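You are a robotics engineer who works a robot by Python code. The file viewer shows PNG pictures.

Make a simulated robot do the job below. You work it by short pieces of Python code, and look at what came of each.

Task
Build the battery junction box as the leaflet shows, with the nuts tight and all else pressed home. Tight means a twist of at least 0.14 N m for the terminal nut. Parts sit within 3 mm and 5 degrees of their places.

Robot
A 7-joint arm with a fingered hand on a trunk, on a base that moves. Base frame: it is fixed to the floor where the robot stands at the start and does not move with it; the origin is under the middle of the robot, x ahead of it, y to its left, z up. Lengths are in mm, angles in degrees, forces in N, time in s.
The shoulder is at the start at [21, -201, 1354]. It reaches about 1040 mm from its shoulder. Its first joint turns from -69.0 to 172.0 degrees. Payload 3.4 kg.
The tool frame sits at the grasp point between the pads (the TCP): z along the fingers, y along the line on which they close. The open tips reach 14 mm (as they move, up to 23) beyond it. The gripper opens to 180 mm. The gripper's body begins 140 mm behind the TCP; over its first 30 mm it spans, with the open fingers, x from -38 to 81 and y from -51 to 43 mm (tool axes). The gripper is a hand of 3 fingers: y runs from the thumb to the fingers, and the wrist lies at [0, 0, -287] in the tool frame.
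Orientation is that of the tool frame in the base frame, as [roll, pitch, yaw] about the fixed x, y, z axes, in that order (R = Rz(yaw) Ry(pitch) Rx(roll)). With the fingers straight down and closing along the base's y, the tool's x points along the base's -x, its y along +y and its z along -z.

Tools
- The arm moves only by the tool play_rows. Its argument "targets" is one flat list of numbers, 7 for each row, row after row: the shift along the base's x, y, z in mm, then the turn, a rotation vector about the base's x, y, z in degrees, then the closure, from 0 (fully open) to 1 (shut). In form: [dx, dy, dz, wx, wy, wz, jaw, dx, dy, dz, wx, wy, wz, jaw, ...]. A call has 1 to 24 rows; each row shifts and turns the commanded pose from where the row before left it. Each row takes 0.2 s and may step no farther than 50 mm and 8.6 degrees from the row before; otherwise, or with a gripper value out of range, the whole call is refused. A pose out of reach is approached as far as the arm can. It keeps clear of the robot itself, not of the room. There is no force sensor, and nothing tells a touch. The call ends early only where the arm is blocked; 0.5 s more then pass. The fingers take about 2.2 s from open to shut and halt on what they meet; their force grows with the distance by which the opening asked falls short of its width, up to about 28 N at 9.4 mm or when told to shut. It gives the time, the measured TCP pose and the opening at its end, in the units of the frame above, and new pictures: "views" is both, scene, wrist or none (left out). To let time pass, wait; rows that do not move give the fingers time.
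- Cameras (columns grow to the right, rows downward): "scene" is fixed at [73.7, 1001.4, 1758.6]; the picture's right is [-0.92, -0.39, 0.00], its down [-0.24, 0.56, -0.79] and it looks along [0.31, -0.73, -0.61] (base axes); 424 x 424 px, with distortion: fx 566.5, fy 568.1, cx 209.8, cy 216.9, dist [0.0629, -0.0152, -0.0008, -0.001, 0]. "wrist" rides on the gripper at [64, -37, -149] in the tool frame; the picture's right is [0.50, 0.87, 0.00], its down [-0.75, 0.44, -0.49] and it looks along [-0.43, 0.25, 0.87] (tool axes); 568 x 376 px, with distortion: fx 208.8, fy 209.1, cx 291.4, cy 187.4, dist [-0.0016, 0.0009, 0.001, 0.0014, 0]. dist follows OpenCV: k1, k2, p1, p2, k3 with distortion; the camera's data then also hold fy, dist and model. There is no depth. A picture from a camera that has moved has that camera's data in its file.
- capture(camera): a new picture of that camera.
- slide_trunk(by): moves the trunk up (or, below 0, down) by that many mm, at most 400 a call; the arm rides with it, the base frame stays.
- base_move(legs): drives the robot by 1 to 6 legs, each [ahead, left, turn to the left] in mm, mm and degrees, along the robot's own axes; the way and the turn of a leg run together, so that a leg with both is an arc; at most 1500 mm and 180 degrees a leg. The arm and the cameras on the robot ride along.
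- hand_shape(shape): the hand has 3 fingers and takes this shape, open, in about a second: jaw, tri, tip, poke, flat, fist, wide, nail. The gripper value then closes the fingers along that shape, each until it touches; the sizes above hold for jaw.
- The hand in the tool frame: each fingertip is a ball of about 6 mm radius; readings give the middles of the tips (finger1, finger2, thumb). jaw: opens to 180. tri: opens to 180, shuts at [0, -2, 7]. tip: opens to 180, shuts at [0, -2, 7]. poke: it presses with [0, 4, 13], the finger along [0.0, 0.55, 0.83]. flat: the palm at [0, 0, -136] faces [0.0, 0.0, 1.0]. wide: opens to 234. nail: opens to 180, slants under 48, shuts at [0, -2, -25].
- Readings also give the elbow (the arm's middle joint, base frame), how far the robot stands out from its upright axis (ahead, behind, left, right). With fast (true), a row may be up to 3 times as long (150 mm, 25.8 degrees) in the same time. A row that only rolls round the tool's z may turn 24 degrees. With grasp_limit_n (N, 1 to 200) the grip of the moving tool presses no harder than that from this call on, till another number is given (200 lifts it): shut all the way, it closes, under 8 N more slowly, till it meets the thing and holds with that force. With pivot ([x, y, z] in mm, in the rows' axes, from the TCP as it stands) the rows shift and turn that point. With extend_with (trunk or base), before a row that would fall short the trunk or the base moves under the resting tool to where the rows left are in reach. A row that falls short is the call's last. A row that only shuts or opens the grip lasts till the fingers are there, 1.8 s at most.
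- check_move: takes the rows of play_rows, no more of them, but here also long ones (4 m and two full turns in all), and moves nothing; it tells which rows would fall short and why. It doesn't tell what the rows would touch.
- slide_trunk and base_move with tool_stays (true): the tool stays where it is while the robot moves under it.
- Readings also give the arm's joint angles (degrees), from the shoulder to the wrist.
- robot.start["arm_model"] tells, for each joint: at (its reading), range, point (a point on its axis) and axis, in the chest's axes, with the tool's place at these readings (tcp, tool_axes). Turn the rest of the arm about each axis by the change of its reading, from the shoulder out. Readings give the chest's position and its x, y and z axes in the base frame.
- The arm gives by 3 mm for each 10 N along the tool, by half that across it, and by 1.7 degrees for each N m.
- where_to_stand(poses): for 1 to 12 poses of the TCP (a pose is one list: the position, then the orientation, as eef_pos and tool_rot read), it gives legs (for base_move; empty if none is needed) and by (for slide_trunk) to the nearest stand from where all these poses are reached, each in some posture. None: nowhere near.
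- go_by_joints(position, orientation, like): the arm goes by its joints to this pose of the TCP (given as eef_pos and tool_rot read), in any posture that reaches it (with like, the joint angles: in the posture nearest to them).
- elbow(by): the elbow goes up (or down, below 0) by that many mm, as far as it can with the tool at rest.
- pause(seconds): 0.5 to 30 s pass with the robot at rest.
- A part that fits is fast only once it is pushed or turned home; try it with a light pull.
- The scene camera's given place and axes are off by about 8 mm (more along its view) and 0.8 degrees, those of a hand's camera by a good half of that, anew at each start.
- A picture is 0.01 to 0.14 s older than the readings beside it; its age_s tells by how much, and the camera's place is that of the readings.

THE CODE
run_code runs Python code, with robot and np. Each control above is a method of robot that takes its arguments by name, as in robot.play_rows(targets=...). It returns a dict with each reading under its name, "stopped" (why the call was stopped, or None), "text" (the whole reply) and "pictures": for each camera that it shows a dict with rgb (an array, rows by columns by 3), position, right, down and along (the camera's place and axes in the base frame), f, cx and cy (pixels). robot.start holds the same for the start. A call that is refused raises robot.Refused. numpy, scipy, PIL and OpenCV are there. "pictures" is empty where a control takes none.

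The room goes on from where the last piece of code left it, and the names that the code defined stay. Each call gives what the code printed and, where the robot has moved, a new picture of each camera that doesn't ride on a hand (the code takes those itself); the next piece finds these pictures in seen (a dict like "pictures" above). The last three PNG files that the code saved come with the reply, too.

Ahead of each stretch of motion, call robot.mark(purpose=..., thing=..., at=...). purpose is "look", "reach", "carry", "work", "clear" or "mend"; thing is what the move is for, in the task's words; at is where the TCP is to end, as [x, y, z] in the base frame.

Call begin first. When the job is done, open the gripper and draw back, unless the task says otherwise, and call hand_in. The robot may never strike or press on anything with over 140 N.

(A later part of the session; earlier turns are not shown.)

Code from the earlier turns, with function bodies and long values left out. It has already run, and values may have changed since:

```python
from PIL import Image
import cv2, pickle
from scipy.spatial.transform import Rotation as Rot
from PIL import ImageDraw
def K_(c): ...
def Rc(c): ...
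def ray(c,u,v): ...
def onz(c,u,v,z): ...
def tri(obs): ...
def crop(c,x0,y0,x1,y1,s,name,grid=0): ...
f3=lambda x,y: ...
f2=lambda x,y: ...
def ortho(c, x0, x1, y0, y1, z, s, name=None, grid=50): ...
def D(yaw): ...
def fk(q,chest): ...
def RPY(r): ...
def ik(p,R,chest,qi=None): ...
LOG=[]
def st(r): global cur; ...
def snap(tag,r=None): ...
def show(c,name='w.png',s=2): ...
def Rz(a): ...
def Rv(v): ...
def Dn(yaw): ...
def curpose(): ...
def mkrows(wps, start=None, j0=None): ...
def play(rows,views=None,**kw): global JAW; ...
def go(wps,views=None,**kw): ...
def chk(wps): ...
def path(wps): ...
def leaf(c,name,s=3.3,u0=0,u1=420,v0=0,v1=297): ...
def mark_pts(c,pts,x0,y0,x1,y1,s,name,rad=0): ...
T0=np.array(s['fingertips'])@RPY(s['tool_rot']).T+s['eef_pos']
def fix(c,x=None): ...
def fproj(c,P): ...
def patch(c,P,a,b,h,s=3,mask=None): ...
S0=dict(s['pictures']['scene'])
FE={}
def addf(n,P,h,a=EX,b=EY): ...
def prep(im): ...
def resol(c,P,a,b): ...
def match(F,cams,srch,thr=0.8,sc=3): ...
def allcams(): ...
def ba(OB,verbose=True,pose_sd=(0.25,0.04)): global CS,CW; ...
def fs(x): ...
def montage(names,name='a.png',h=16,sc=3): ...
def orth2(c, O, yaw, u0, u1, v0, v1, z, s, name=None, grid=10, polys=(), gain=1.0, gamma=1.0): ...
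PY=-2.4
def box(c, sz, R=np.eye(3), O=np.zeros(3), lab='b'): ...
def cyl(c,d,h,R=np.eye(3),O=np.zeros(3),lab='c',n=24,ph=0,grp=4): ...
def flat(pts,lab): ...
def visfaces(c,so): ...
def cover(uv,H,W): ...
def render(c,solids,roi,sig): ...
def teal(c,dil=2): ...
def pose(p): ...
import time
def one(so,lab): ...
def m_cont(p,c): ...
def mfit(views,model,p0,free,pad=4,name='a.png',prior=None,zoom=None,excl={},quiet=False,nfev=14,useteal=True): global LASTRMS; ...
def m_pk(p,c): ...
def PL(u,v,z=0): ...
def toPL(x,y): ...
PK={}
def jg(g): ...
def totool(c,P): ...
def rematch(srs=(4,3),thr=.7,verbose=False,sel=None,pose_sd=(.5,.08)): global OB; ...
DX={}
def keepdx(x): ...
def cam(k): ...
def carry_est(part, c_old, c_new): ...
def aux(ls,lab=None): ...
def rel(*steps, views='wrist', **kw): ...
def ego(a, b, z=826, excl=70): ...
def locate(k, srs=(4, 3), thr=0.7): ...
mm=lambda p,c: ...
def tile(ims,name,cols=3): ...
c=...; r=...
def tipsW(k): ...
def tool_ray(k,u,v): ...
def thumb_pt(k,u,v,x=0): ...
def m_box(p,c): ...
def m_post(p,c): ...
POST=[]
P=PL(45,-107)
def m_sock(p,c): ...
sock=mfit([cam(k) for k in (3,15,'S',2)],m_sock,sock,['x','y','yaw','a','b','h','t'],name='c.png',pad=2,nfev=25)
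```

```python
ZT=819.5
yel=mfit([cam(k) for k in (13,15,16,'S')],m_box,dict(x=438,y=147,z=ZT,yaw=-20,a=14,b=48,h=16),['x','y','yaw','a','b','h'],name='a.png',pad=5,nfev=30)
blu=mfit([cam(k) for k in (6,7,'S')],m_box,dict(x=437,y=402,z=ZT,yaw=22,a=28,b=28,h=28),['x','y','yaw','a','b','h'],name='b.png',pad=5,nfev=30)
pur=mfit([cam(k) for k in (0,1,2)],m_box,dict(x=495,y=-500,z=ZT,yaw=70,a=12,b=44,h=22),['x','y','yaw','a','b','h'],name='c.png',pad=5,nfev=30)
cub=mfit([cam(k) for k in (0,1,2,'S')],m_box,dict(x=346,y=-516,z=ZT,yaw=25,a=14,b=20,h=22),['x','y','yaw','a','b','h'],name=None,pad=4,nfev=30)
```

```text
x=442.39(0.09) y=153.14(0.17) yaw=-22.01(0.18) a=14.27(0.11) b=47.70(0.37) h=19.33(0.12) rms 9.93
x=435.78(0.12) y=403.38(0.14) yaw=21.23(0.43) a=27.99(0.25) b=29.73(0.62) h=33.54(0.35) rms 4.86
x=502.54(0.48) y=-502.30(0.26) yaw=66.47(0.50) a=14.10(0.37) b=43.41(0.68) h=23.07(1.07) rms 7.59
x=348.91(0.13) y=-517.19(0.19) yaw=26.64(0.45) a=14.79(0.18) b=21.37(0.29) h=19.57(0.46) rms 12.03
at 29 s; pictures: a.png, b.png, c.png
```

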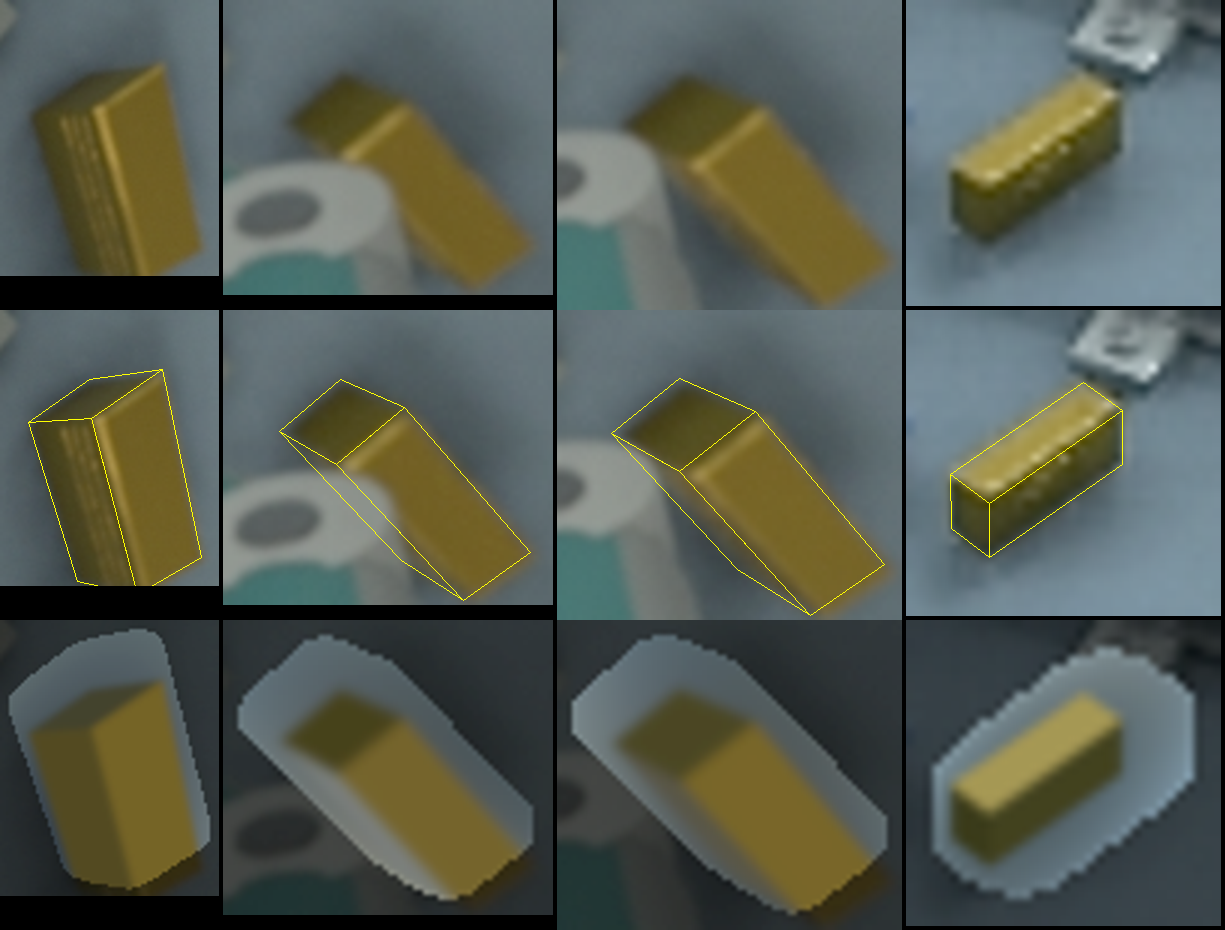

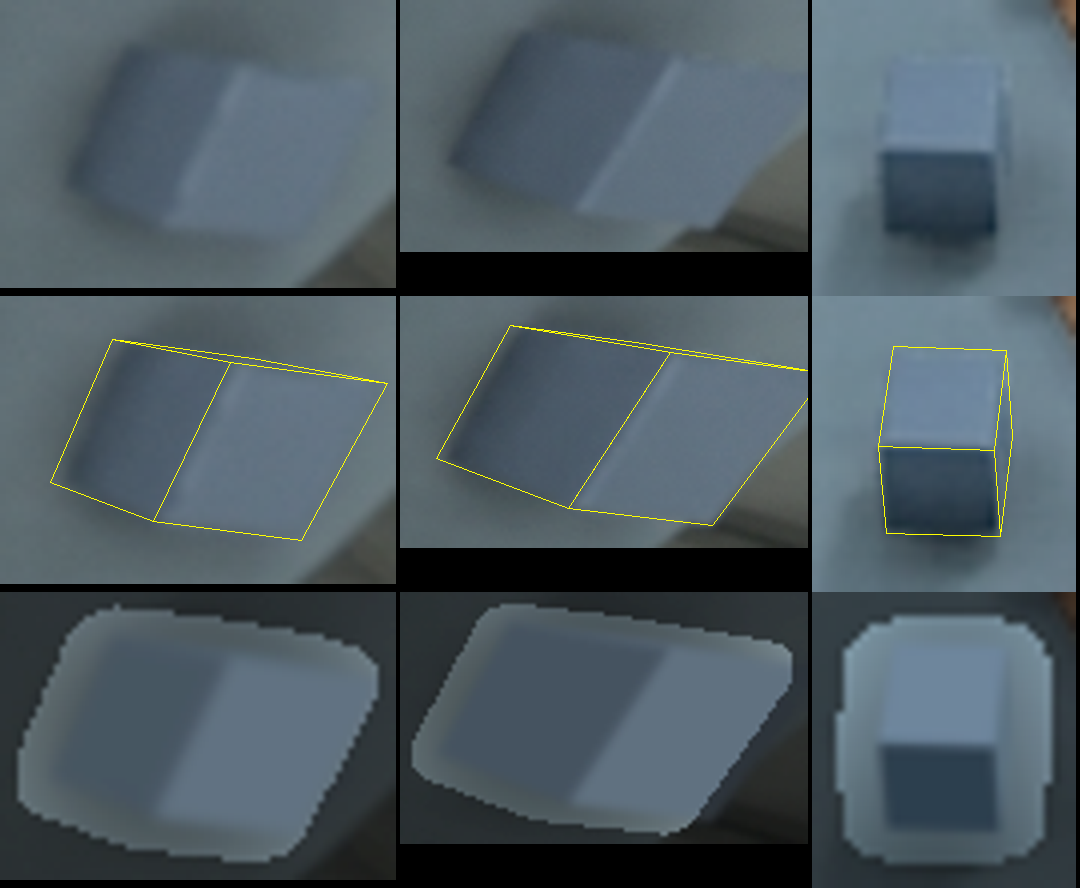

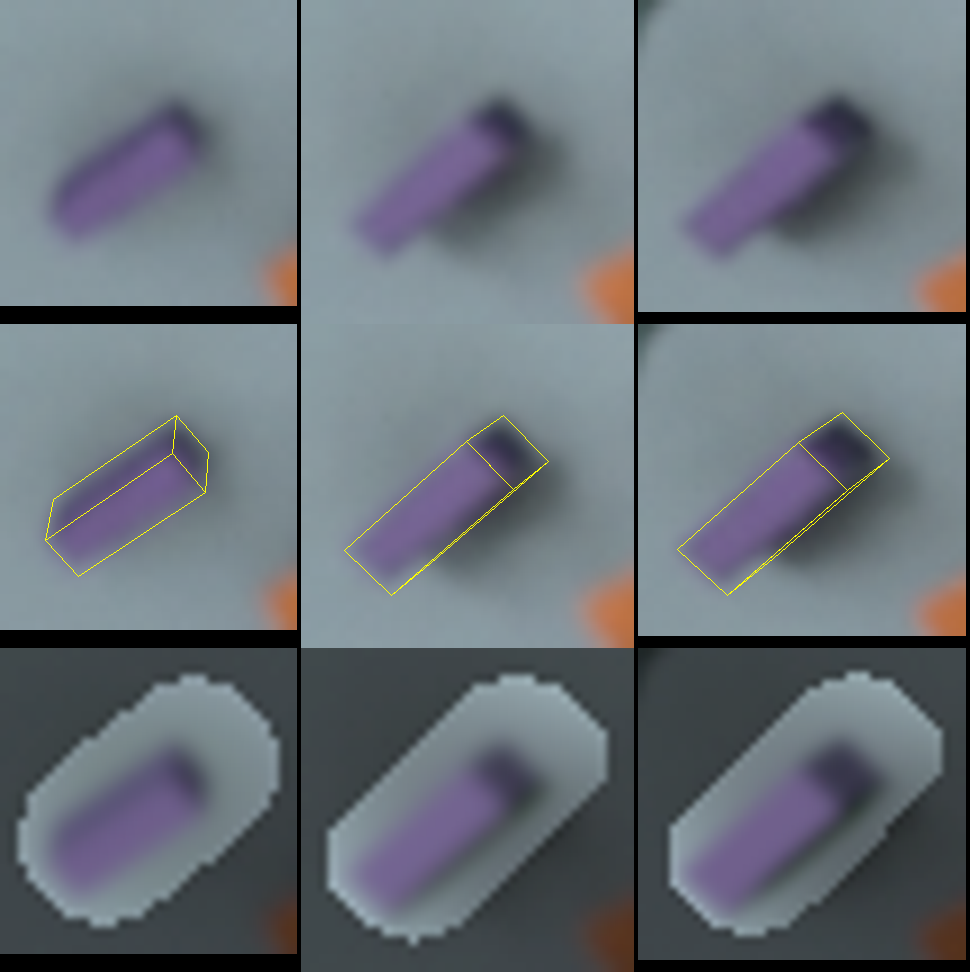

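```python
robot.mark(purpose='clear',thing='second contactor',at=[479,-12,903])
r=rel((0,0,-2,0,jg(54),1),views=None)
Ry_=Dn(270+yel['yaw']);G=np.array([yel['x'],yel['y'],0])+Ry_@[0,4.3,0]
robot.mark(purpose='reach',thing='yellow part',at=list(G+[0,0,840]))
p,R=curpose()
r=go([(p+[0,0,38],None,None),(G+[3,-25,905],Ry_,jg(38)),(G+[0,0,872],None,None)],'wrist');c=snap('over yel',r);show(c)
import inspect
CHROMA=0
_mfit=mfit
def chroma_view(c,P,w=.25):
    # play down the background's own colour direction (shadows)
    u,v=fproj(c,P)[0];u=int(np.clip(u,25,c['rgb'].shape[1]-25));v=int(np.clip(v,25,c['rgb'].shape[0]-25))
    a=c['rgb'][v-25:v+25,u-25:u+25].reshape(-1,3).astype(float);b=np.median(a/np.linalg.norm(a+1,axis=1)[:,None],0);b/=np.linalg.norm(b)
    f=c['rgb'].astype(float);l=f@b;g=f-l[...,None]*b;g=g*2+(l[...,None]*w+90)*b
    d=dict(c);d['fmask']=np.maximum(teal(c),c.get('fmask',0));d['rgb']=np.clip(g,25,255).astype('u1');return d
def cfit(views,model,p,free,w=.25,**kw):
    return mfit([chroma_view(c,[p['x'],p['y'],p['z']],w) for c in views],model,p,free,useteal=False,**kw)
locate(-1)
yel2=cfit([cam(k) for k in (-1,13,'S')],m_box,yel,['x','y','yaw','a','b','h'],pad=5)
yel3=cfit([fix(LOG[-1])],m_box,yel2,['x','y','yaw'],name=None);print(totool(c,[yel3['x'],yel3['y'],ZT]))
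```

```text
t 30.4 pos [478.7, -13.1, 864.2] rot [-180.0, -0.3, 166.9] gap 50.9 stop None q [58.5, 54.6, -73.2, 122.6, 69.1, -91.3, -11.7]
   tips [[29.4, 16.5, 6.9], [-25.7, 14.3, 7.4], [0.9, -28.6, 5.9]]
t 33.5 pos [439.1, 158.3, 870.7] rot [179.8, 0.6, -111.8] gap 38.2 stop None q [64.7, 35.5, -83.3, 125.3, 67.2, -94.6, -70.6]
   tips [[21.8, 12.0, 7.0], [-23.0, 12.8, 6.8], [0.2, -25.9, 7.9]]
pic 19 over yel [ 449.8   83.4 1020.4]
locate 19 [-0.66, -1.86, 0.39, 0.1, -0.01, -0.03] tabL:0.1 bh1:0.2
x=442.61(0.04) y=153.57(0.08) yaw=-21.71(0.12) a=14.01(0.10) b=48.04(0.13) h=19.75(0.11) rms 4.30
x=441.37(0.11) y=155.98(0.16) yaw=-21.70(0.29) rms 5.69
[ 1.8 -3.1 51.2]
at 34 s; pictures: scene, w.png, a.png
```

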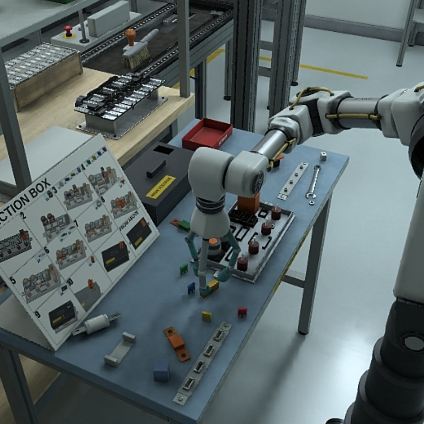

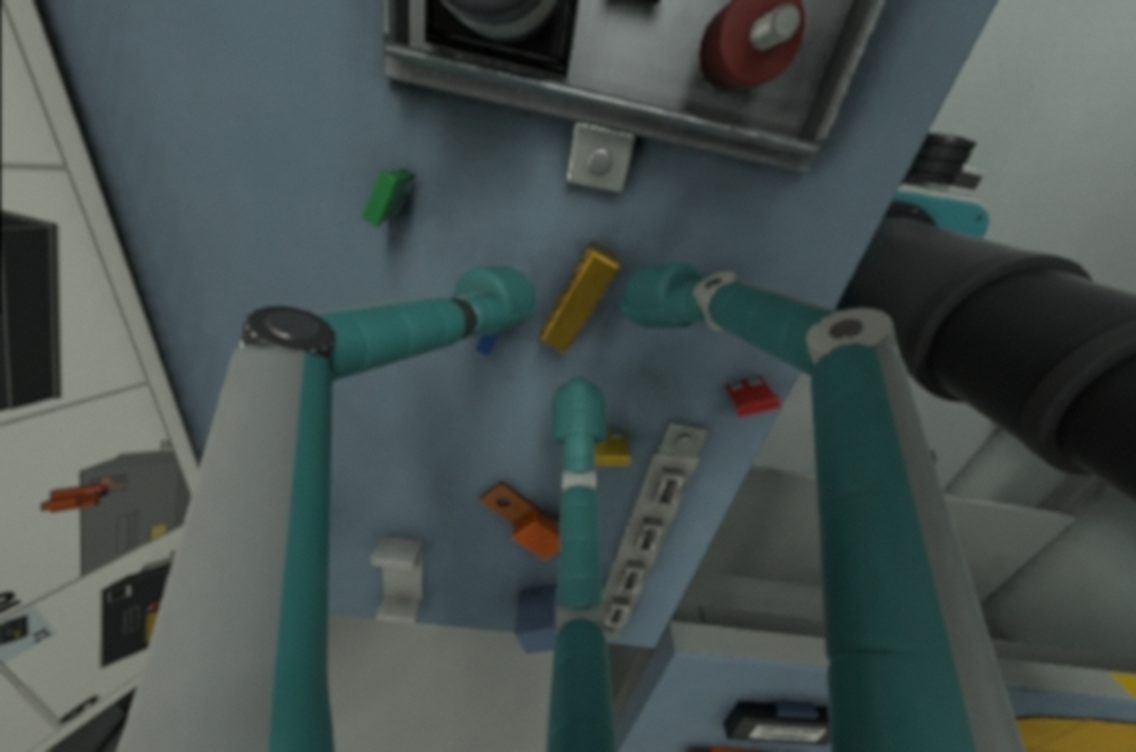

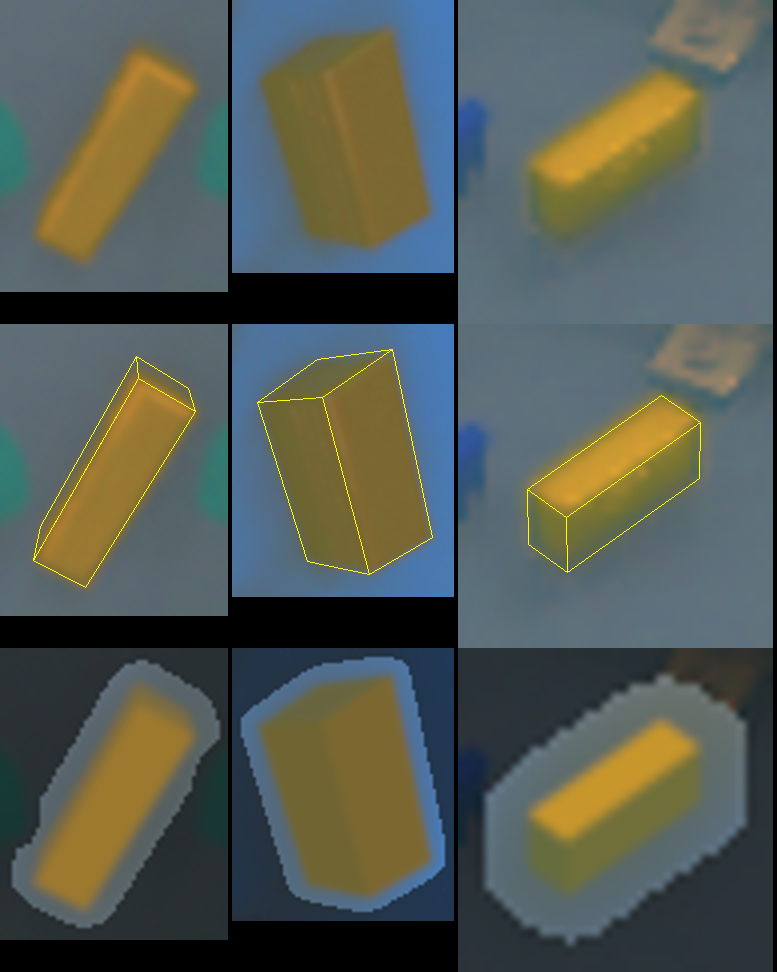

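```python
cc=cam(19)
addf('strip2',onz(cc,*f2(683,437),824),11);addf('slot4',onz(cc,*f2(670,487),829),14)
addf('stud1',[399.4,53.5,869.5],5);addf('stud2',[395.8,-16.5,869.5],5)
addf('post1',[399.4,53.5,851],16);addf('post2',[395.8,-16.5,849],16)
addf('orB2',[481.4,46.3,875],14);FE['orB2']['from']=11
addf('yeltop',[442.6,153.6,839.3],22);FE['yeltop']['until']=19
addf('cornerLF',PL(82,143,824),10);addf('cornerLN',PL(-82,143,824),10)
for n in ('lf4','lf5','lf11','lf7','ring','shunt','lf10'): FE.pop(n,None)
SEL=[0,1,2,3,4,5,6,7,9,10,13,15,16,19]
t0=time.time();x=rematch(srs=(4,3),thr=.72,verbose=True,sel=SEL,pose_sd=(.55,.08));keepdx(x);print(time.time()-t0)
for k in SEL: print(k,DX[k].round(2).tolist())
```

```text
CW [-0.26, 1.94, 6.19, -0.42, 0.54, 0.29] sd [0.61, 0.72, 0.71, 0.08, 0.07, 0.08]
CS [2.03, 4.78, -12.5, -0.34, -0.24, -0.2]
CW [-0.36, 1.8, 6.33, -0.42, 0.56, 0.29] sd [0.61, 0.71, 0.71, 0.08, 0.07, 0.07]
CS [1.92, 4.58, -12.35, -0.35, -0.24, -0.2]
tabR [ 422.2 -218.5  825.4] 3:0.1 1:0.2 2:0.1 4:0.1
tabL [442.3  98.7 823.7] 19:0.1 4:0.2 S:0.1
hole1 [557.2 -28.5 820.8] 10:0.2 4:0.1 13:0.3 15:0.3 16:0.2
hole2 [631.6 -40.  821.1] 10:0.3 1:0.3 2:0.3 3:0.2 4:0.2 9:0.1 15:0.0 16:0.2 S:0.5
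nut2 [ 602.8 -179.5  824.4] 9:0.1 3:0.4 4:0.1 10:0.1 16:1.8 S:0.1
nut3 [ 594.6 -248.7  824.3] 16:0.1 3:0.0 15:0.1
nut1 [ 307.9 -272.6  824.2] 1:0.2 0:0.4 2:0.1 S:0.3
orA [572.3  55.5 871.7] 13:0.2 1:0.2 2:0.0 3:0.2 4:0.1 6:0.0 9:0.3 10:0.3
orB [544.  260.4 872.1] 7:0.1 6:0.1 S:0.1
cube [ 338.7 -518.2  840.1] 2:0.1 0:0.0 1:0.1
stripb [ 404.3 -273.   820.5] 3:0.1 4:0.1 S:0.2
bh1 [466.9 306.  823.5] 7:0.2 4:0.1 6:0.3 9:0.1 10:0.2 15:0.1 19:0.2 S:0.4
bh2 [411.7 346.9 823.6] 7:0.0 6:0.0
open [ 319.5 -301.3  821.3] 1:0.1 0:0.2 2:0.1
pk1 [438.   20.3 827. ] 10:0.5 1:0.1 2:0.3 3:0.0 4:0.3 9:0.3 15:0.3 16:0.5 S:0.2
pk2 [446.9 -64.8 827.6] 10:0.1 0:0.3 1:0.1 2:0.2 3:0.3 4:0.1 9:0.1 15:0.3 16:0.3 S:0.3
pk3 [486.6 -63.4 828.8] 10:0.2 0:0.2 1:0.1 2:0.2 3:0.1 4:0.2 9:0.1 15:0.1 S:0.1
pk4 [481.1  51.9 829.5] 4:0.2 1:0.2 2:0.2 3:0.3
pk5 [475.6 -10.8 830.3] 10:0.1 1:0.1 2:0.1 3:0.2 4:0.3 9:0.2
pk6 [ 419.9 -167.9  827.9] 3:0.3 0:0.3 1:0.3 2:0.3 4:0.2 S:0.1
bus [439.  323.4 833.2] 7:0.0 6:0.0
slot1 [372.8 405.3 830. ] 6:0.1 19:0.4
label2 [ 691.5 -149.6  887.9] 9:0.1 3:0.1 4:0.2
lhole [ 786.1 -257.1  887.3] 3:0.1 1:0.0 2:0.1
lf0 [664.6  79.5 863.4] 10:0.6 3:0.2 4:0.4 9:1.3 15:0.7 16:0.2 S:0.1
lf1 [667.4 179.5 858.8] 13:0.2 1:0.6 2:0.4 4:0.1 6:0.1 9:0.1 10:0.1 15:0.0 16:0.3 S:0.2
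lf2 [709.9  72.7 942.8] 4:0.1 1:0.1 2:0.1 3:0.1 5:0.1 S:0.1
lf3 [717.1 177.  946.8] 4:0.0 1:0.1 2:0.0 5:0.0 S:0.0
lf6 [715.8 272.8 936.5] 6:0.1 2:0.1 5:0.1 S:0.0
lf8 [677.7 381.3 860.4] 7:0.0 6:0.1 S:0.0
lf12 [693.3 129.5 908.9] 4:0.1 1:0.0 2:0.1 3:0.1 S:0.2
lf13 [693.3 226.4 899.2] 6:0.2 2:0.3 7:0.1 S:0.2
fh1 [591.2 317.7 836.7] 7:0.1 6:0.2 S:0.1
pc0 [412.7 -39.6 827.2] 16:0.2 0:0.3 1:0.2 2:0.0 3:0.2 4:0.1 9:0.3 15:0.3 S:0.1
pc1 [410.9 -79.9 827.6] 16:0.1 3:0.1 4:0.0 15:0.1 S:0.2
pc2 [376.  -35.3 827.2] 3:0.2 1:0.1 2:0.2 S:0.1
pc3 [374.2 -77.1 827.1] 3:0.2 0:0.2 1:0.1 2:0.1 S:0.2
pc4 [438.3  40.5 827.2] 10:0.4 1:0.2 2:0.3 3:0.2 4:0.2 9:0.3 15:0.2 16:0.8 S:0.2
pc5 [436.3  -4.1 828.2] 10:0.0 0:0.4 1:0.1 2:0.4 3:0.5 4:0.1 9:0.0 15:0.3 16:0.2 S:0.2
pc6 [445.7 -41.1 828.3] 9:0.1 0:0.2 1:0.2 2:0.1 3:0.2 4:0.0 10:0.3 15:0.2 16:0.7 S:0.1
pc7 [446.1 -91.5 827.9] 10:0.2 3:0.2 4:0.4 9:0.1 15:0.2 16:0.2 S:0.1
pc8 [468.6 -47.8 827.6] 16:0.1 0:0.2 1:0.1 2:0.2 3:0.1 4:0.1 9:0.1 10:0.2 15:0.2 S:0.5
pc9 [468.9 -75.8 828.9] 10:0.3 0:0.2 1:0.4 2:0.2 3:0.2 4:0.4 9:0.2 15:0.2 16:0.2 S:0.1
pc10 [457.1  11.8 829.1] 10:0.2 0:0.6 1:0.2 2:0.1 3:0.4 4:0.2 9:0.1
pc11 [456.1 -32.1 829.6] 10:0.1 0:0.1 1:0.1 2:0.1 3:0.1 4:0.2 9:0.0
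strip2 [369.3 231.8 822.4] 10:0.1 9:0.3 19:0.2
stud1 [397.5  53.9 867.6] 16:0.1 1:0.6 2:0.4 4:0.1 9:0.1 10:0.5 15:0.3
stud2 [393.3 -15.3 863.7] 4:0.4 1:0.3 2:0.2 15:0.1 16:0.4
post1 [400.4  51.3 859.1] 10:0.1 4:0.2 9:0.2
post2 [394.8 -17.2 850.6] 15:0.1 4:0.1
orB2 [478.2  44.1 877.2] 16:0.1 15:0.1
yeltop [442.5 151.5 841.1] 19:0.1 16:0.1
cornerLF [518.6  80.6 823.3] 6:0.0 S:0.0
cornerLN [358.1  75.8 839.6] 16:0.1 3:0.2 15:0.2 19:0.1
20.0345778465271
0 [-0.27, 0.04, 0.22, -0.0, -0.07, -0.02]
1 [0.34, 0.65, -0.03, -0.03, 0.03, -0.01]
2 [0.26, -0.5, 0.12, 0.05, -0.01, -0.03]
3 [-0.09, 0.41, -0.15, -0.0, 0.01, 0.06]
4 [0.43, 0.07, -0.36, -0.07, -0.0, 0.04]
5 [-0.45, -0.03, 0.08, -0.0, -0.05, -0.0]
6 [0.01, 0.29, 0.69, -0.03, -0.03, 0.04]
7 [1.12, -0.08, -0.4, 0.01, 0.04, 0.04]
9 [0.13, -0.09, 0.05, 0.02, 0.06, -0.02]
10 [-0.22, 0.24, 0.2, -0.06, -0.01, -0.09]
13 [-0.35, -0.31, -1.0, 0.0, -0.02, -0.04]
15 [-0.25, 0.13, -0.03, 0.09, -0.04, 0.05]
16 [-0.23, -0.57, 0.14, 0.02, 0.07, 0.03]
19 [-0.0, -0.21, 0.32, 0.0, 0.02, -0.05]
at 34 s; pictures: none, as the robot has not moved
```

```python
def tcpc(k):
    # TCP as corrected for that picture's pose noise
    k%=len(LOG);a=fix(LOG[k]);b=cam(k);T=Rc(b).T@Rc(a);return b['position']+T@(LOG[k]['eef']-a['position']),T@RPY(LOG[k]['rot'])
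def intool(k,p):
    P,R=tcpc(k);return R.T@(np.array([p['x'],p['y'],p['z']])-P)
def yawof(R): return np.degrees(np.arctan2(R[1,0],R[0,0]))
def level(R):
    # small turn that brings the tool's z straight down
    z=R[:,2];return np.degrees(np.cross(z,[0,0,-1.]))
yel3=cfit([cam(19)],m_box,yel2,['x','y','yaw'],name=None)
P,R=tcpc(19);Rg=Dn(270+yel3['yaw']);G=np.array([yel3['x'],yel3['y'],841.])+Rg@[0,4.3,0];d=G-P;w=Rot.from_matrix(Rg@R.T).as_rotvec(degrees=True);print(d,w)
r=rel((d[0],d[1],d[2]+12,w),(0,0,-12,0,jg(34)),(0,0,0,0,1.0),grasp_limit_n=200);c=snap('grip yel',r);show(c)
g=cfit([cam(-1)],m_box,yel3,['x','y','yaw']);print(intool(-1,g))
```

```text
x=441.11(0.11) y=154.49(0.16) yaw=-21.63(0.29) rms 5.65
[ -1.9  -2.2 -29.3] [-0.6  0.   0.1]
t 35.6 pos [436.3, 154.4, 842.6] rot [179.9, -0.2, -111.8] gap 15.3 stop None q [62.6, 35.3, -85.3, 123.5, 64.2, -92.9, -71.5]
   tips [[6.6, 6.5, 5.7], [-4.7, 7.0, 4.7], [0.4, -15.1, 6.8]]
pic 20 grip yel [448.3  82.  992.3]
x=440.30(0.12) y=155.89(0.15) yaw=-20.79(0.31) rms 7.24
[-2.9 -3.2 23.1]
at 36 s; pictures: scene, w.png, a.png
```

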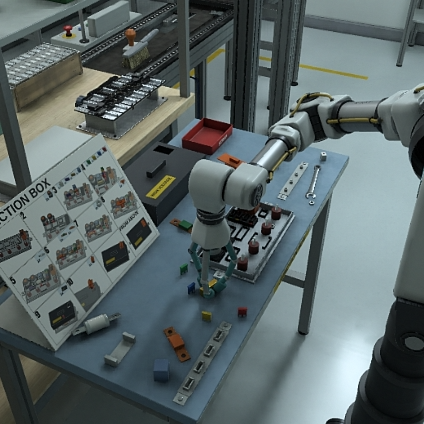

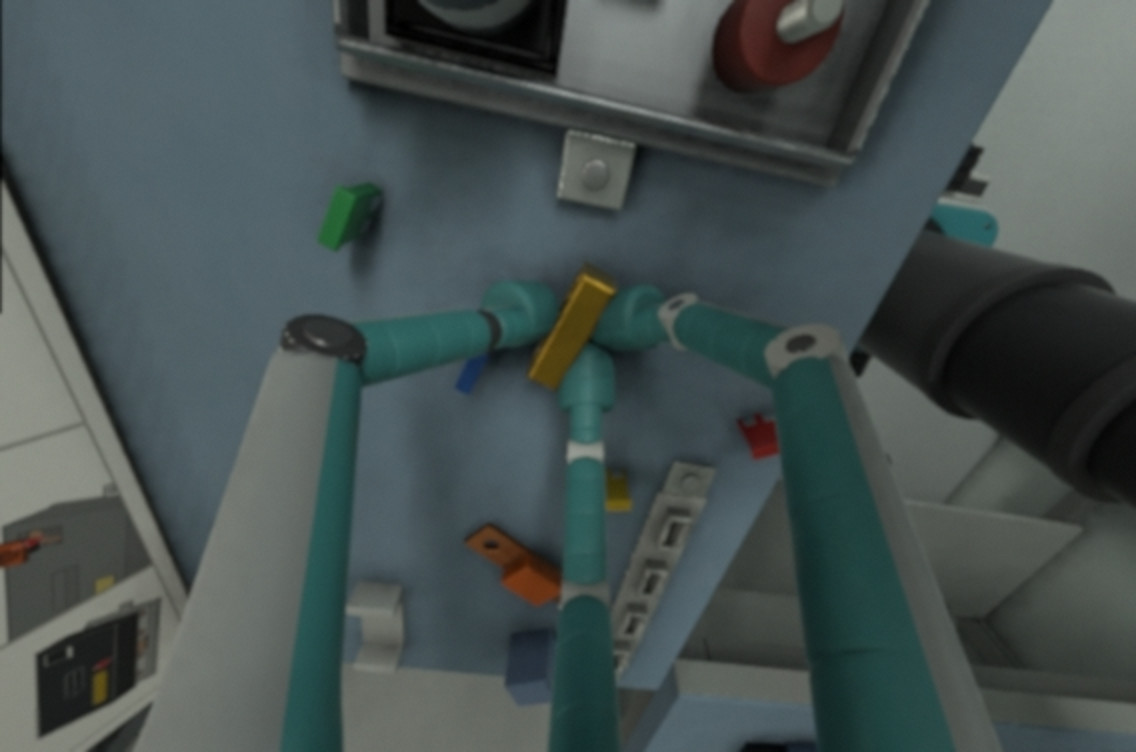

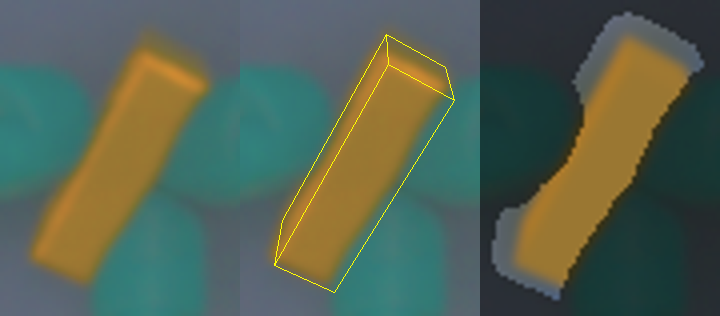

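```python
def teal(c,dil=2):
    f=c['rgb'].astype('f4')+3;r,g,b=f[...,0],f[...,1],f[...,2]
    m=((g>1.45*r)&(b>.85*g)&(b<1.1*g)&(g>22)).astype('u1');m=cv2.morphologyEx(m,cv2.MORPH_OPEN,np.ones((3,3),'u1'))
    return cv2.dilate(m,cv2.getStructuringElement(cv2.MORPH_ELLIPSE,(2*dil+1,2*dil+1))) if dil else m
g2=mfit([cam(-1)],m_box,dict(g,rx=0,ry=0),['x','y','yaw','rx','ry'],zoom=8,pad=4,nfev=30);print(intool(-1,g2))
g3=mfit([cam(-1)],m_box,dict(g,rx=0,ry=0),['x','y','yaw'],zoom=8,pad=4,name='b.png',nfev=30);print(intool(-1,g3))
```

```text
x=440.48(0.27) y=159.83(0.30) yaw=-20.93(0.35) rx=8.72(1.32) ry=3.04(1.43) rms 6.69
[-6.7 -1.9 23.1]
x=440.32(0.10) y=157.42(0.16) yaw=-20.02(0.31) rms 7.35
[-4.4 -2.7 23.1]
at 36 s; pictures: a.png, b.png
```

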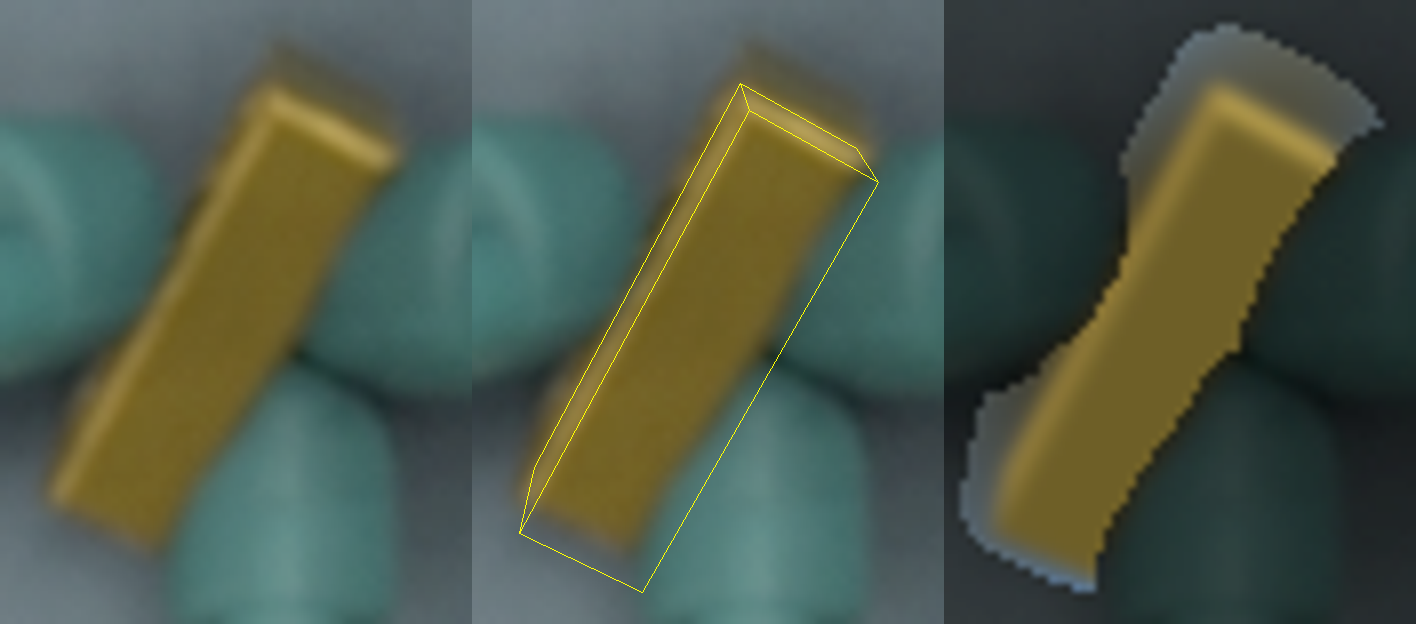

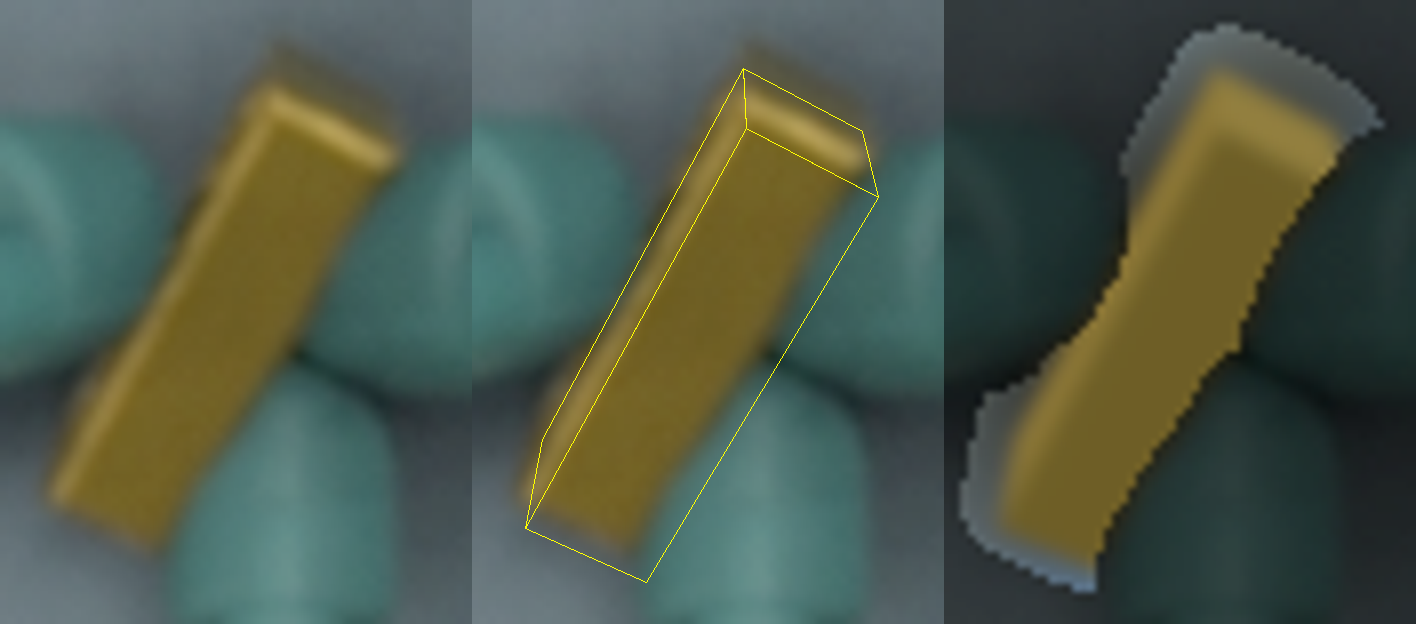

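```python
def keyview(c,kind,dil=1):
    f=c['rgb'].astype('f4');r,g,b=f[...,0],f[...,1],f[...,2];L=(r+g+b)/3+12
    a={'yel':((r+g)/2-b)/L,'pur':((r+b)/2-g)/L*2,'red':(r-(g+b)/2)/L,'org':(r-b)/L,'grn':(g-(r+b)/2)/L,'blu':(b-(r+g)/2)/L}[kind]
    d=dict(c);d['fmask']=np.maximum(teal(c,dil),c.get('fmask',0));d['rgb']=np.repeat(np.clip(70+a*130,26,255)[...,None],3,2).astype('u1');return d
def m_sil(p,c): return [one(m_box(p,c)[0],'s')]
def overlay(c,model,p,name,pad=12,z=8,gamma=.7):
    so=model(p,c);uv=np.concatenate([fproj(c,s_['V']) for s_ in so]);H,W=c['rgb'].shape[:2]
    x0,y0=np.maximum(np.floor(uv.min(0))-pad,0).astype(int);x1,y1=np.minimum(np.ceil(uv.max(0))+pad,[W,H]).astype(int)
    z=int(max(2,min(z,760/(x1-x0),1000/(y1-y0))))
    a=c['rgb'][y0:y1,x0:x1];A=Image.fromarray((255*(a/255.)**gamma).astype('u1')).resize(((x1-x0)*z,(y1-y0)*z),Image.BICUBIC);I=A.copy();d=ImageDraw.Draw(I)
    for s_ in so:
        uv=(fproj(c,s_['V'])-[x0-.5,y0-.5])*z
        for f_,l in visfaces(c,s_):
            if len(s_['V'])>20 and len(f_)==4: continue
            d.line([tuple(q) for q in uv[f_+f_[:1]]],fill=(0,255,255) if s_.get('aux') else (255,0,0))
    if name is None: return I
    tile([A,I],name)
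y19=mfit([keyview(cam(19),'yel')],m_sil,yel3,['x','y','yaw'],useteal=False,name=None);print(intool(19,y19))
g=mfit([keyview(cam(-1),'yel')],m_sil,yel3,['x','y','yaw'],useteal=False,zoom=6);print(intool(-1,g))
g2=mfit([keyview(cam(-1),'yel')],m_sil,dict(g,rx=0,ry=0),['x','y','yaw','rx','ry'],useteal=False,name=None);print(intool(-1,g2))
overlay(cam(-1),m_box,g,'b.png')
```

```text
x=440.89(0.04) y=155.35(0.07) yaw=-21.46(0.14) rms 11.47
[ 2.6 -2.9 50.8]
x=440.97(0.04) y=155.34(0.07) yaw=-21.09(0.14) rms 15.34
[-2.7 -4.  23.1]
x=440.59(0.09) y=157.22(0.14) yaw=-21.69(0.18) rx=12.72(0.78) ry=7.81(0.37) rms 10.35
[-4.3 -3.  23.1]
at 36 s; pictures: a.png, b.png
```

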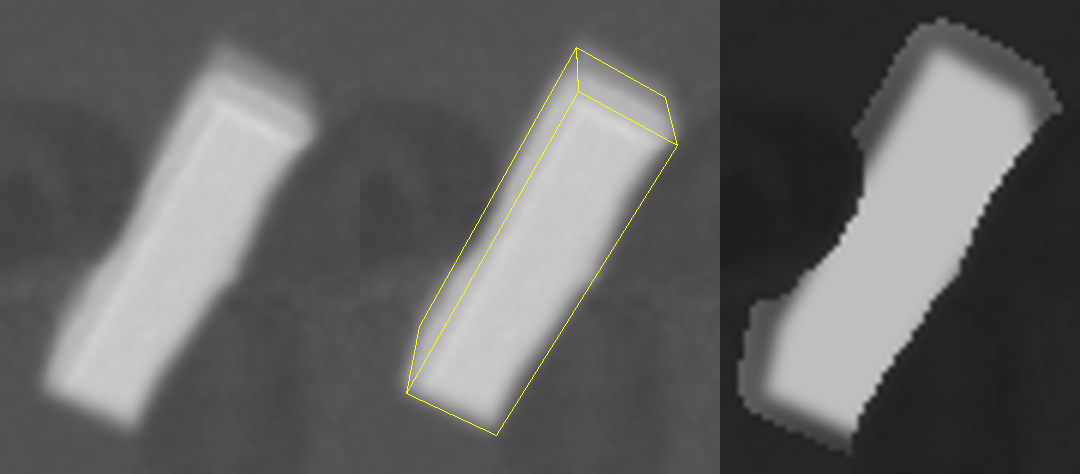

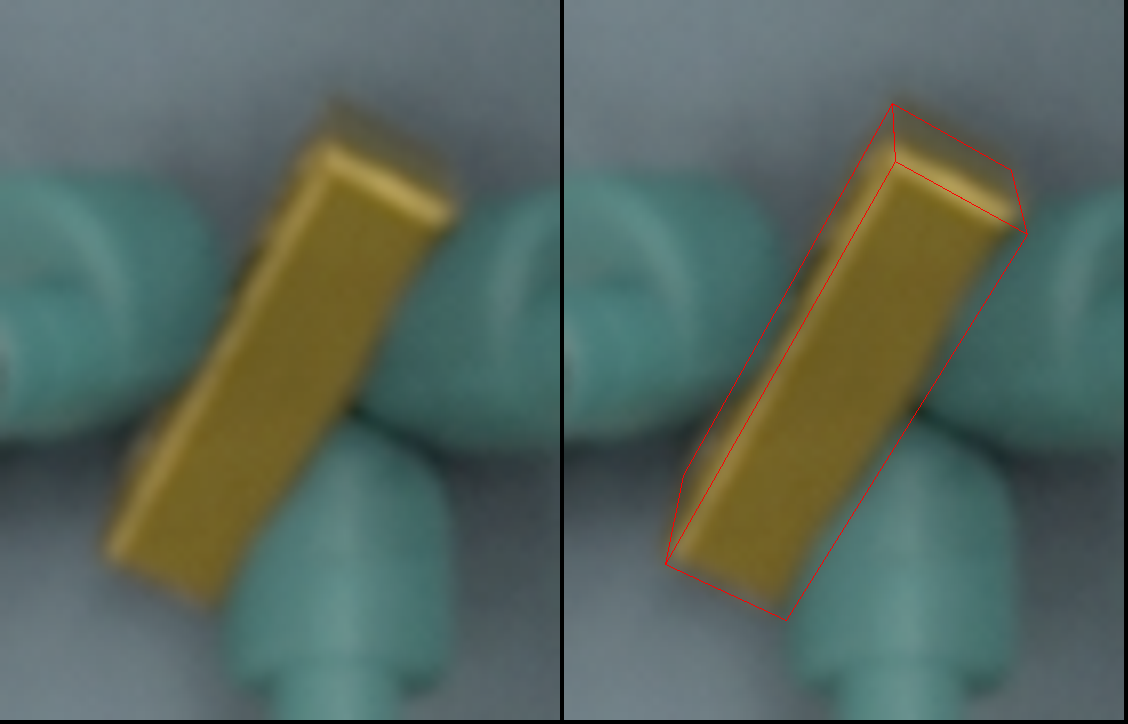

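```python
PKV=dict(yel=[3,4,9,10,15],pur=[3,4,9,10,15],blue=[3,4,9,10],cube=[3,4,15])
for n in PKV:
    print(n,end=' ');PK[n]=mfit([cam(k) for k in PKV[n]],m_pk,dict(PK[n],z=824,h=8),['x','y','yaw','a','b','h'],name=None,pad=2);print('    ',toPL(PK[n]['x'],PK[n]['y']).round(2).tolist())
PYAW=-2.7
def place_pose(k,g,tx,ty,zb,tyaw=PYAW):
    # TCP pose that puts the held part g (seen in picture k) upright at the given place
    P,R=tcpc(k);Rp,O=pose(g);T=Rz(tyaw)@Rp.T
    return np.array([tx,ty,zb])+T@(P-O),T@R
Pp,Rp=place_pose(-1,g,PK['yel']['x'],PK['yel']['y'],840);print(Pp,yawof(Rp))
robot.mark(purpose='carry',thing='yellow part',at=list(Pp-[0,0,16]))
p,R=curpose()
r=go([(p+[0,0,40],None,None),(p+[0,-25,62],None,None),(Pp+[-3,25,40],Rp,None),(Pp+[0,0,25],None,None),(Pp,None,None,25)],'wrist');c=snap('yel over pocket',r);show(c)
FE['yeltop']['until']=19
locate(-1)
e=carry_est(g,cam(-2),cam(-1));print({k:round(float(e[k]),2) for k in ('x','y','z','yaw','rx','ry')})
h=mfit([keyview(cam(-1),'yel')],m_sil,e,['x','y','yaw'],useteal=False,name=None)
overlay(cam(-1),lambda p,c:aux(m_pk(PK['yel'],c))+m_box(p,c),h,'b.png')
```

```text
yel x=445.35(0.02) y=-65.03(0.04) yaw=-2.77(0.04) a=15.92(0.02) b=49.98(0.06) h=6.70(0.14) rms 11.14
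     [14.55, -4.43]
pur x=436.56(0.02) y=21.20(0.04) yaw=-2.84(0.07) a=13.82(0.04) b=45.88(0.08) h=7.14(0.27) rms 8.68
     [2.16, 81.36]
blue x=484.55(0.04) y=-61.60(0.04) yaw=-2.16(0.13) a=29.49(0.07) b=29.53(0.06) h=8.63(0.15) rms 14.16
     [53.57, 0.64]
cube x=422.08(0.02) y=-166.21(0.04) yaw=-2.41(0.14) a=15.42(0.04) b=21.31(0.06) h=9.03(0.11) rms 13.22
     [-4.46, -106.49]
[441.2 -67.4 863.1] -93.40899767054078
t 37.8 pos [442.1, -67.9, 864.4] rot [-180.0, -0.4, -93.4] gap 16.8 stop None q [63.7, 65.5, -81.6, 128.5, 70.4, -84.6, -113.2]
   tips [[4.3, 3.5, 5.2], [-2.8, 5.4, 5.1], [0.0, -15.7, 6.2]]
pic 21 yel over pocket [ 476.1 -132.1 1014.2]
locate 21 [-0.06, -1.59, -0.99, -0.11, -0.02, 0.06] hole1:0.5 hole2:0.2 bh1:0.2 pk1:1.0 pk6:0.6 pc2:0.6 pc4:0.9 pc5:0.6 pc7:0.8 stud2:1.2 orB2:0.5
{'x': 447.46, 'y': -66.96, 'z': 841.2, 'yaw': -2.78, 'rx': -0.17, 'ry': -0.16}
x=449.46(0.06) y=-66.90(0.08) yaw=-3.10(0.21) rms 16.16
at 38 s; pictures: scene, w.png, b.png
```

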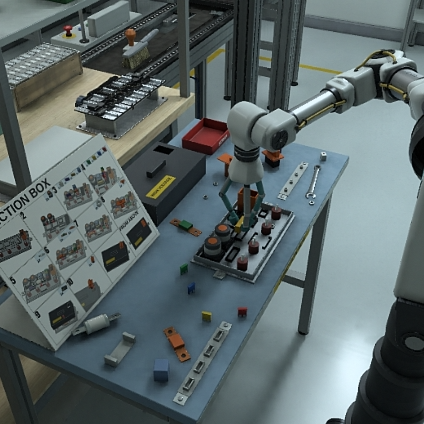

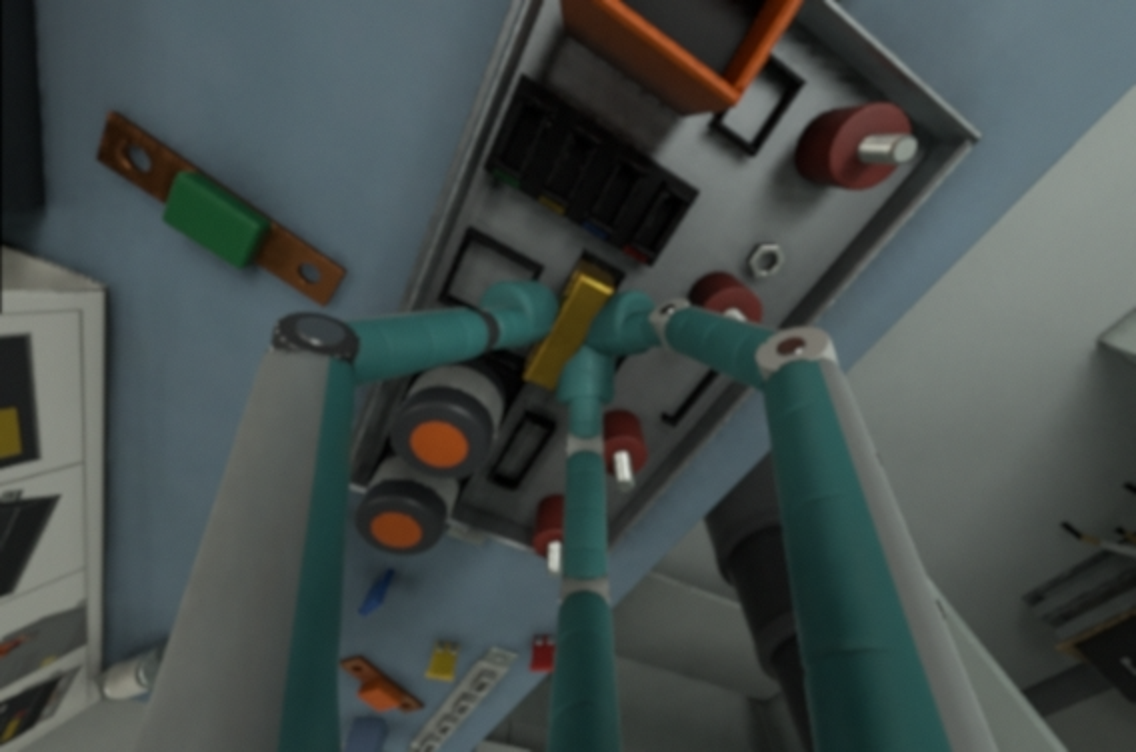

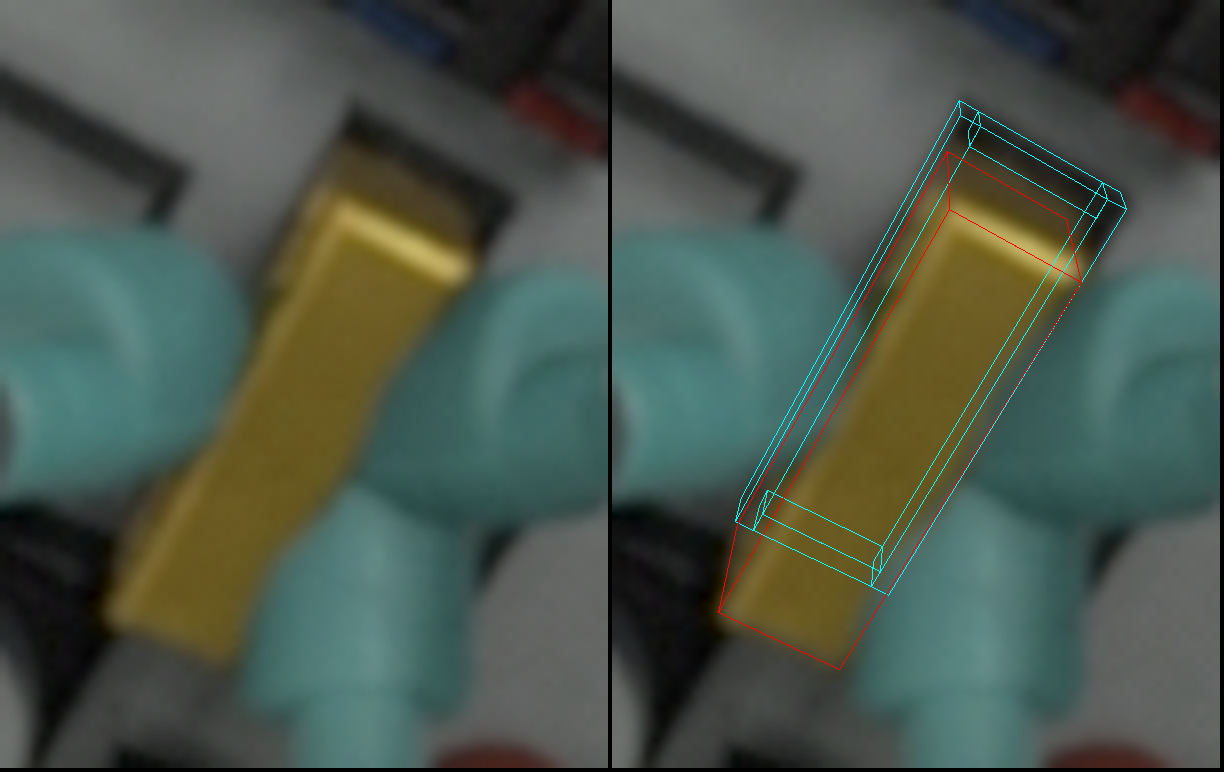

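```python
kv=keyview(cam(-1),'yel')
for fr in (['x','y','yaw'],['x','y','yaw','ry'],['x','y','yaw','rx','ry']):
    h2=mfit([kv],m_box,dict(h,h=19),fr,useteal=False,name='a.png',zoom=6,nfev=30)
kv0=keyview(cam(20),'yel')
for fr in (['x','y','yaw'],['x','y','yaw','rx','ry']):
    mfit([kv0],m_box,dict(g,h=19,rx=0,ry=0),fr,useteal=False,name=None,nfev=30)
for fr in (['x','y','yaw'],['x','y','yaw','rx','ry']):
    mfit([keyview(cam(19),'yel')],m_box,dict(g,h=19,rx=0,ry=0),fr,useteal=False,name=None,nfev=30)
def corners_overlay(k,p,model=m_box): return overlay(cam(k),model,p,None,pad=8,z=9)
tile([corners_overlay(19,y19),corners_overlay(20,g),corners_overlay(21,h)],'b.png')
for n in ('cube','pur','blue'): mfit([cam(-1)],m_pk,PK[n],['x','y'],name=None,pad=2);print('  ref',round(PK[n]['x'],2),round(PK[n]['y'],2))
```

```text
x=450.44(0.08) y=-66.70(0.09) yaw=-2.69(0.18) rms 13.52
x=449.14(0.30) y=-66.65(0.10) yaw=-2.46(0.18) ry=4.30(0.96) rms 13.30
x=449.43(0.31) y=-66.39(0.23) yaw=-2.86(0.26) rx=2.53(1.69) ry=3.24(0.94) rms 13.24
x=441.93(0.06) y=154.24(0.07) yaw=-20.64(0.15) rms 8.66
x=441.31(0.20) y=154.87(0.13) yaw=-21.02(0.16) rx=3.12(0.44) ry=2.61(0.62) rms 7.95
x=441.08(0.05) y=154.54(0.07) yaw=-21.79(0.13) rms 4.96
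x=440.79(0.13) y=154.80(0.12) yaw=-21.92(0.15) rx=0.88(0.51) ry=1.29(0.43) rms 4.79
x=422.08(0.04) y=-167.17(0.07) rms 27.35
  ref 422.08 -166.21
x=436.48(0.10) y=20.53(0.21) rms 3.30
  ref 436.56 21.2
x=485.11(0.08) y=-62.00(0.07) rms 6.11
  ref 484.55 -61.6
at 38 s; pictures: a.png, b.png
```

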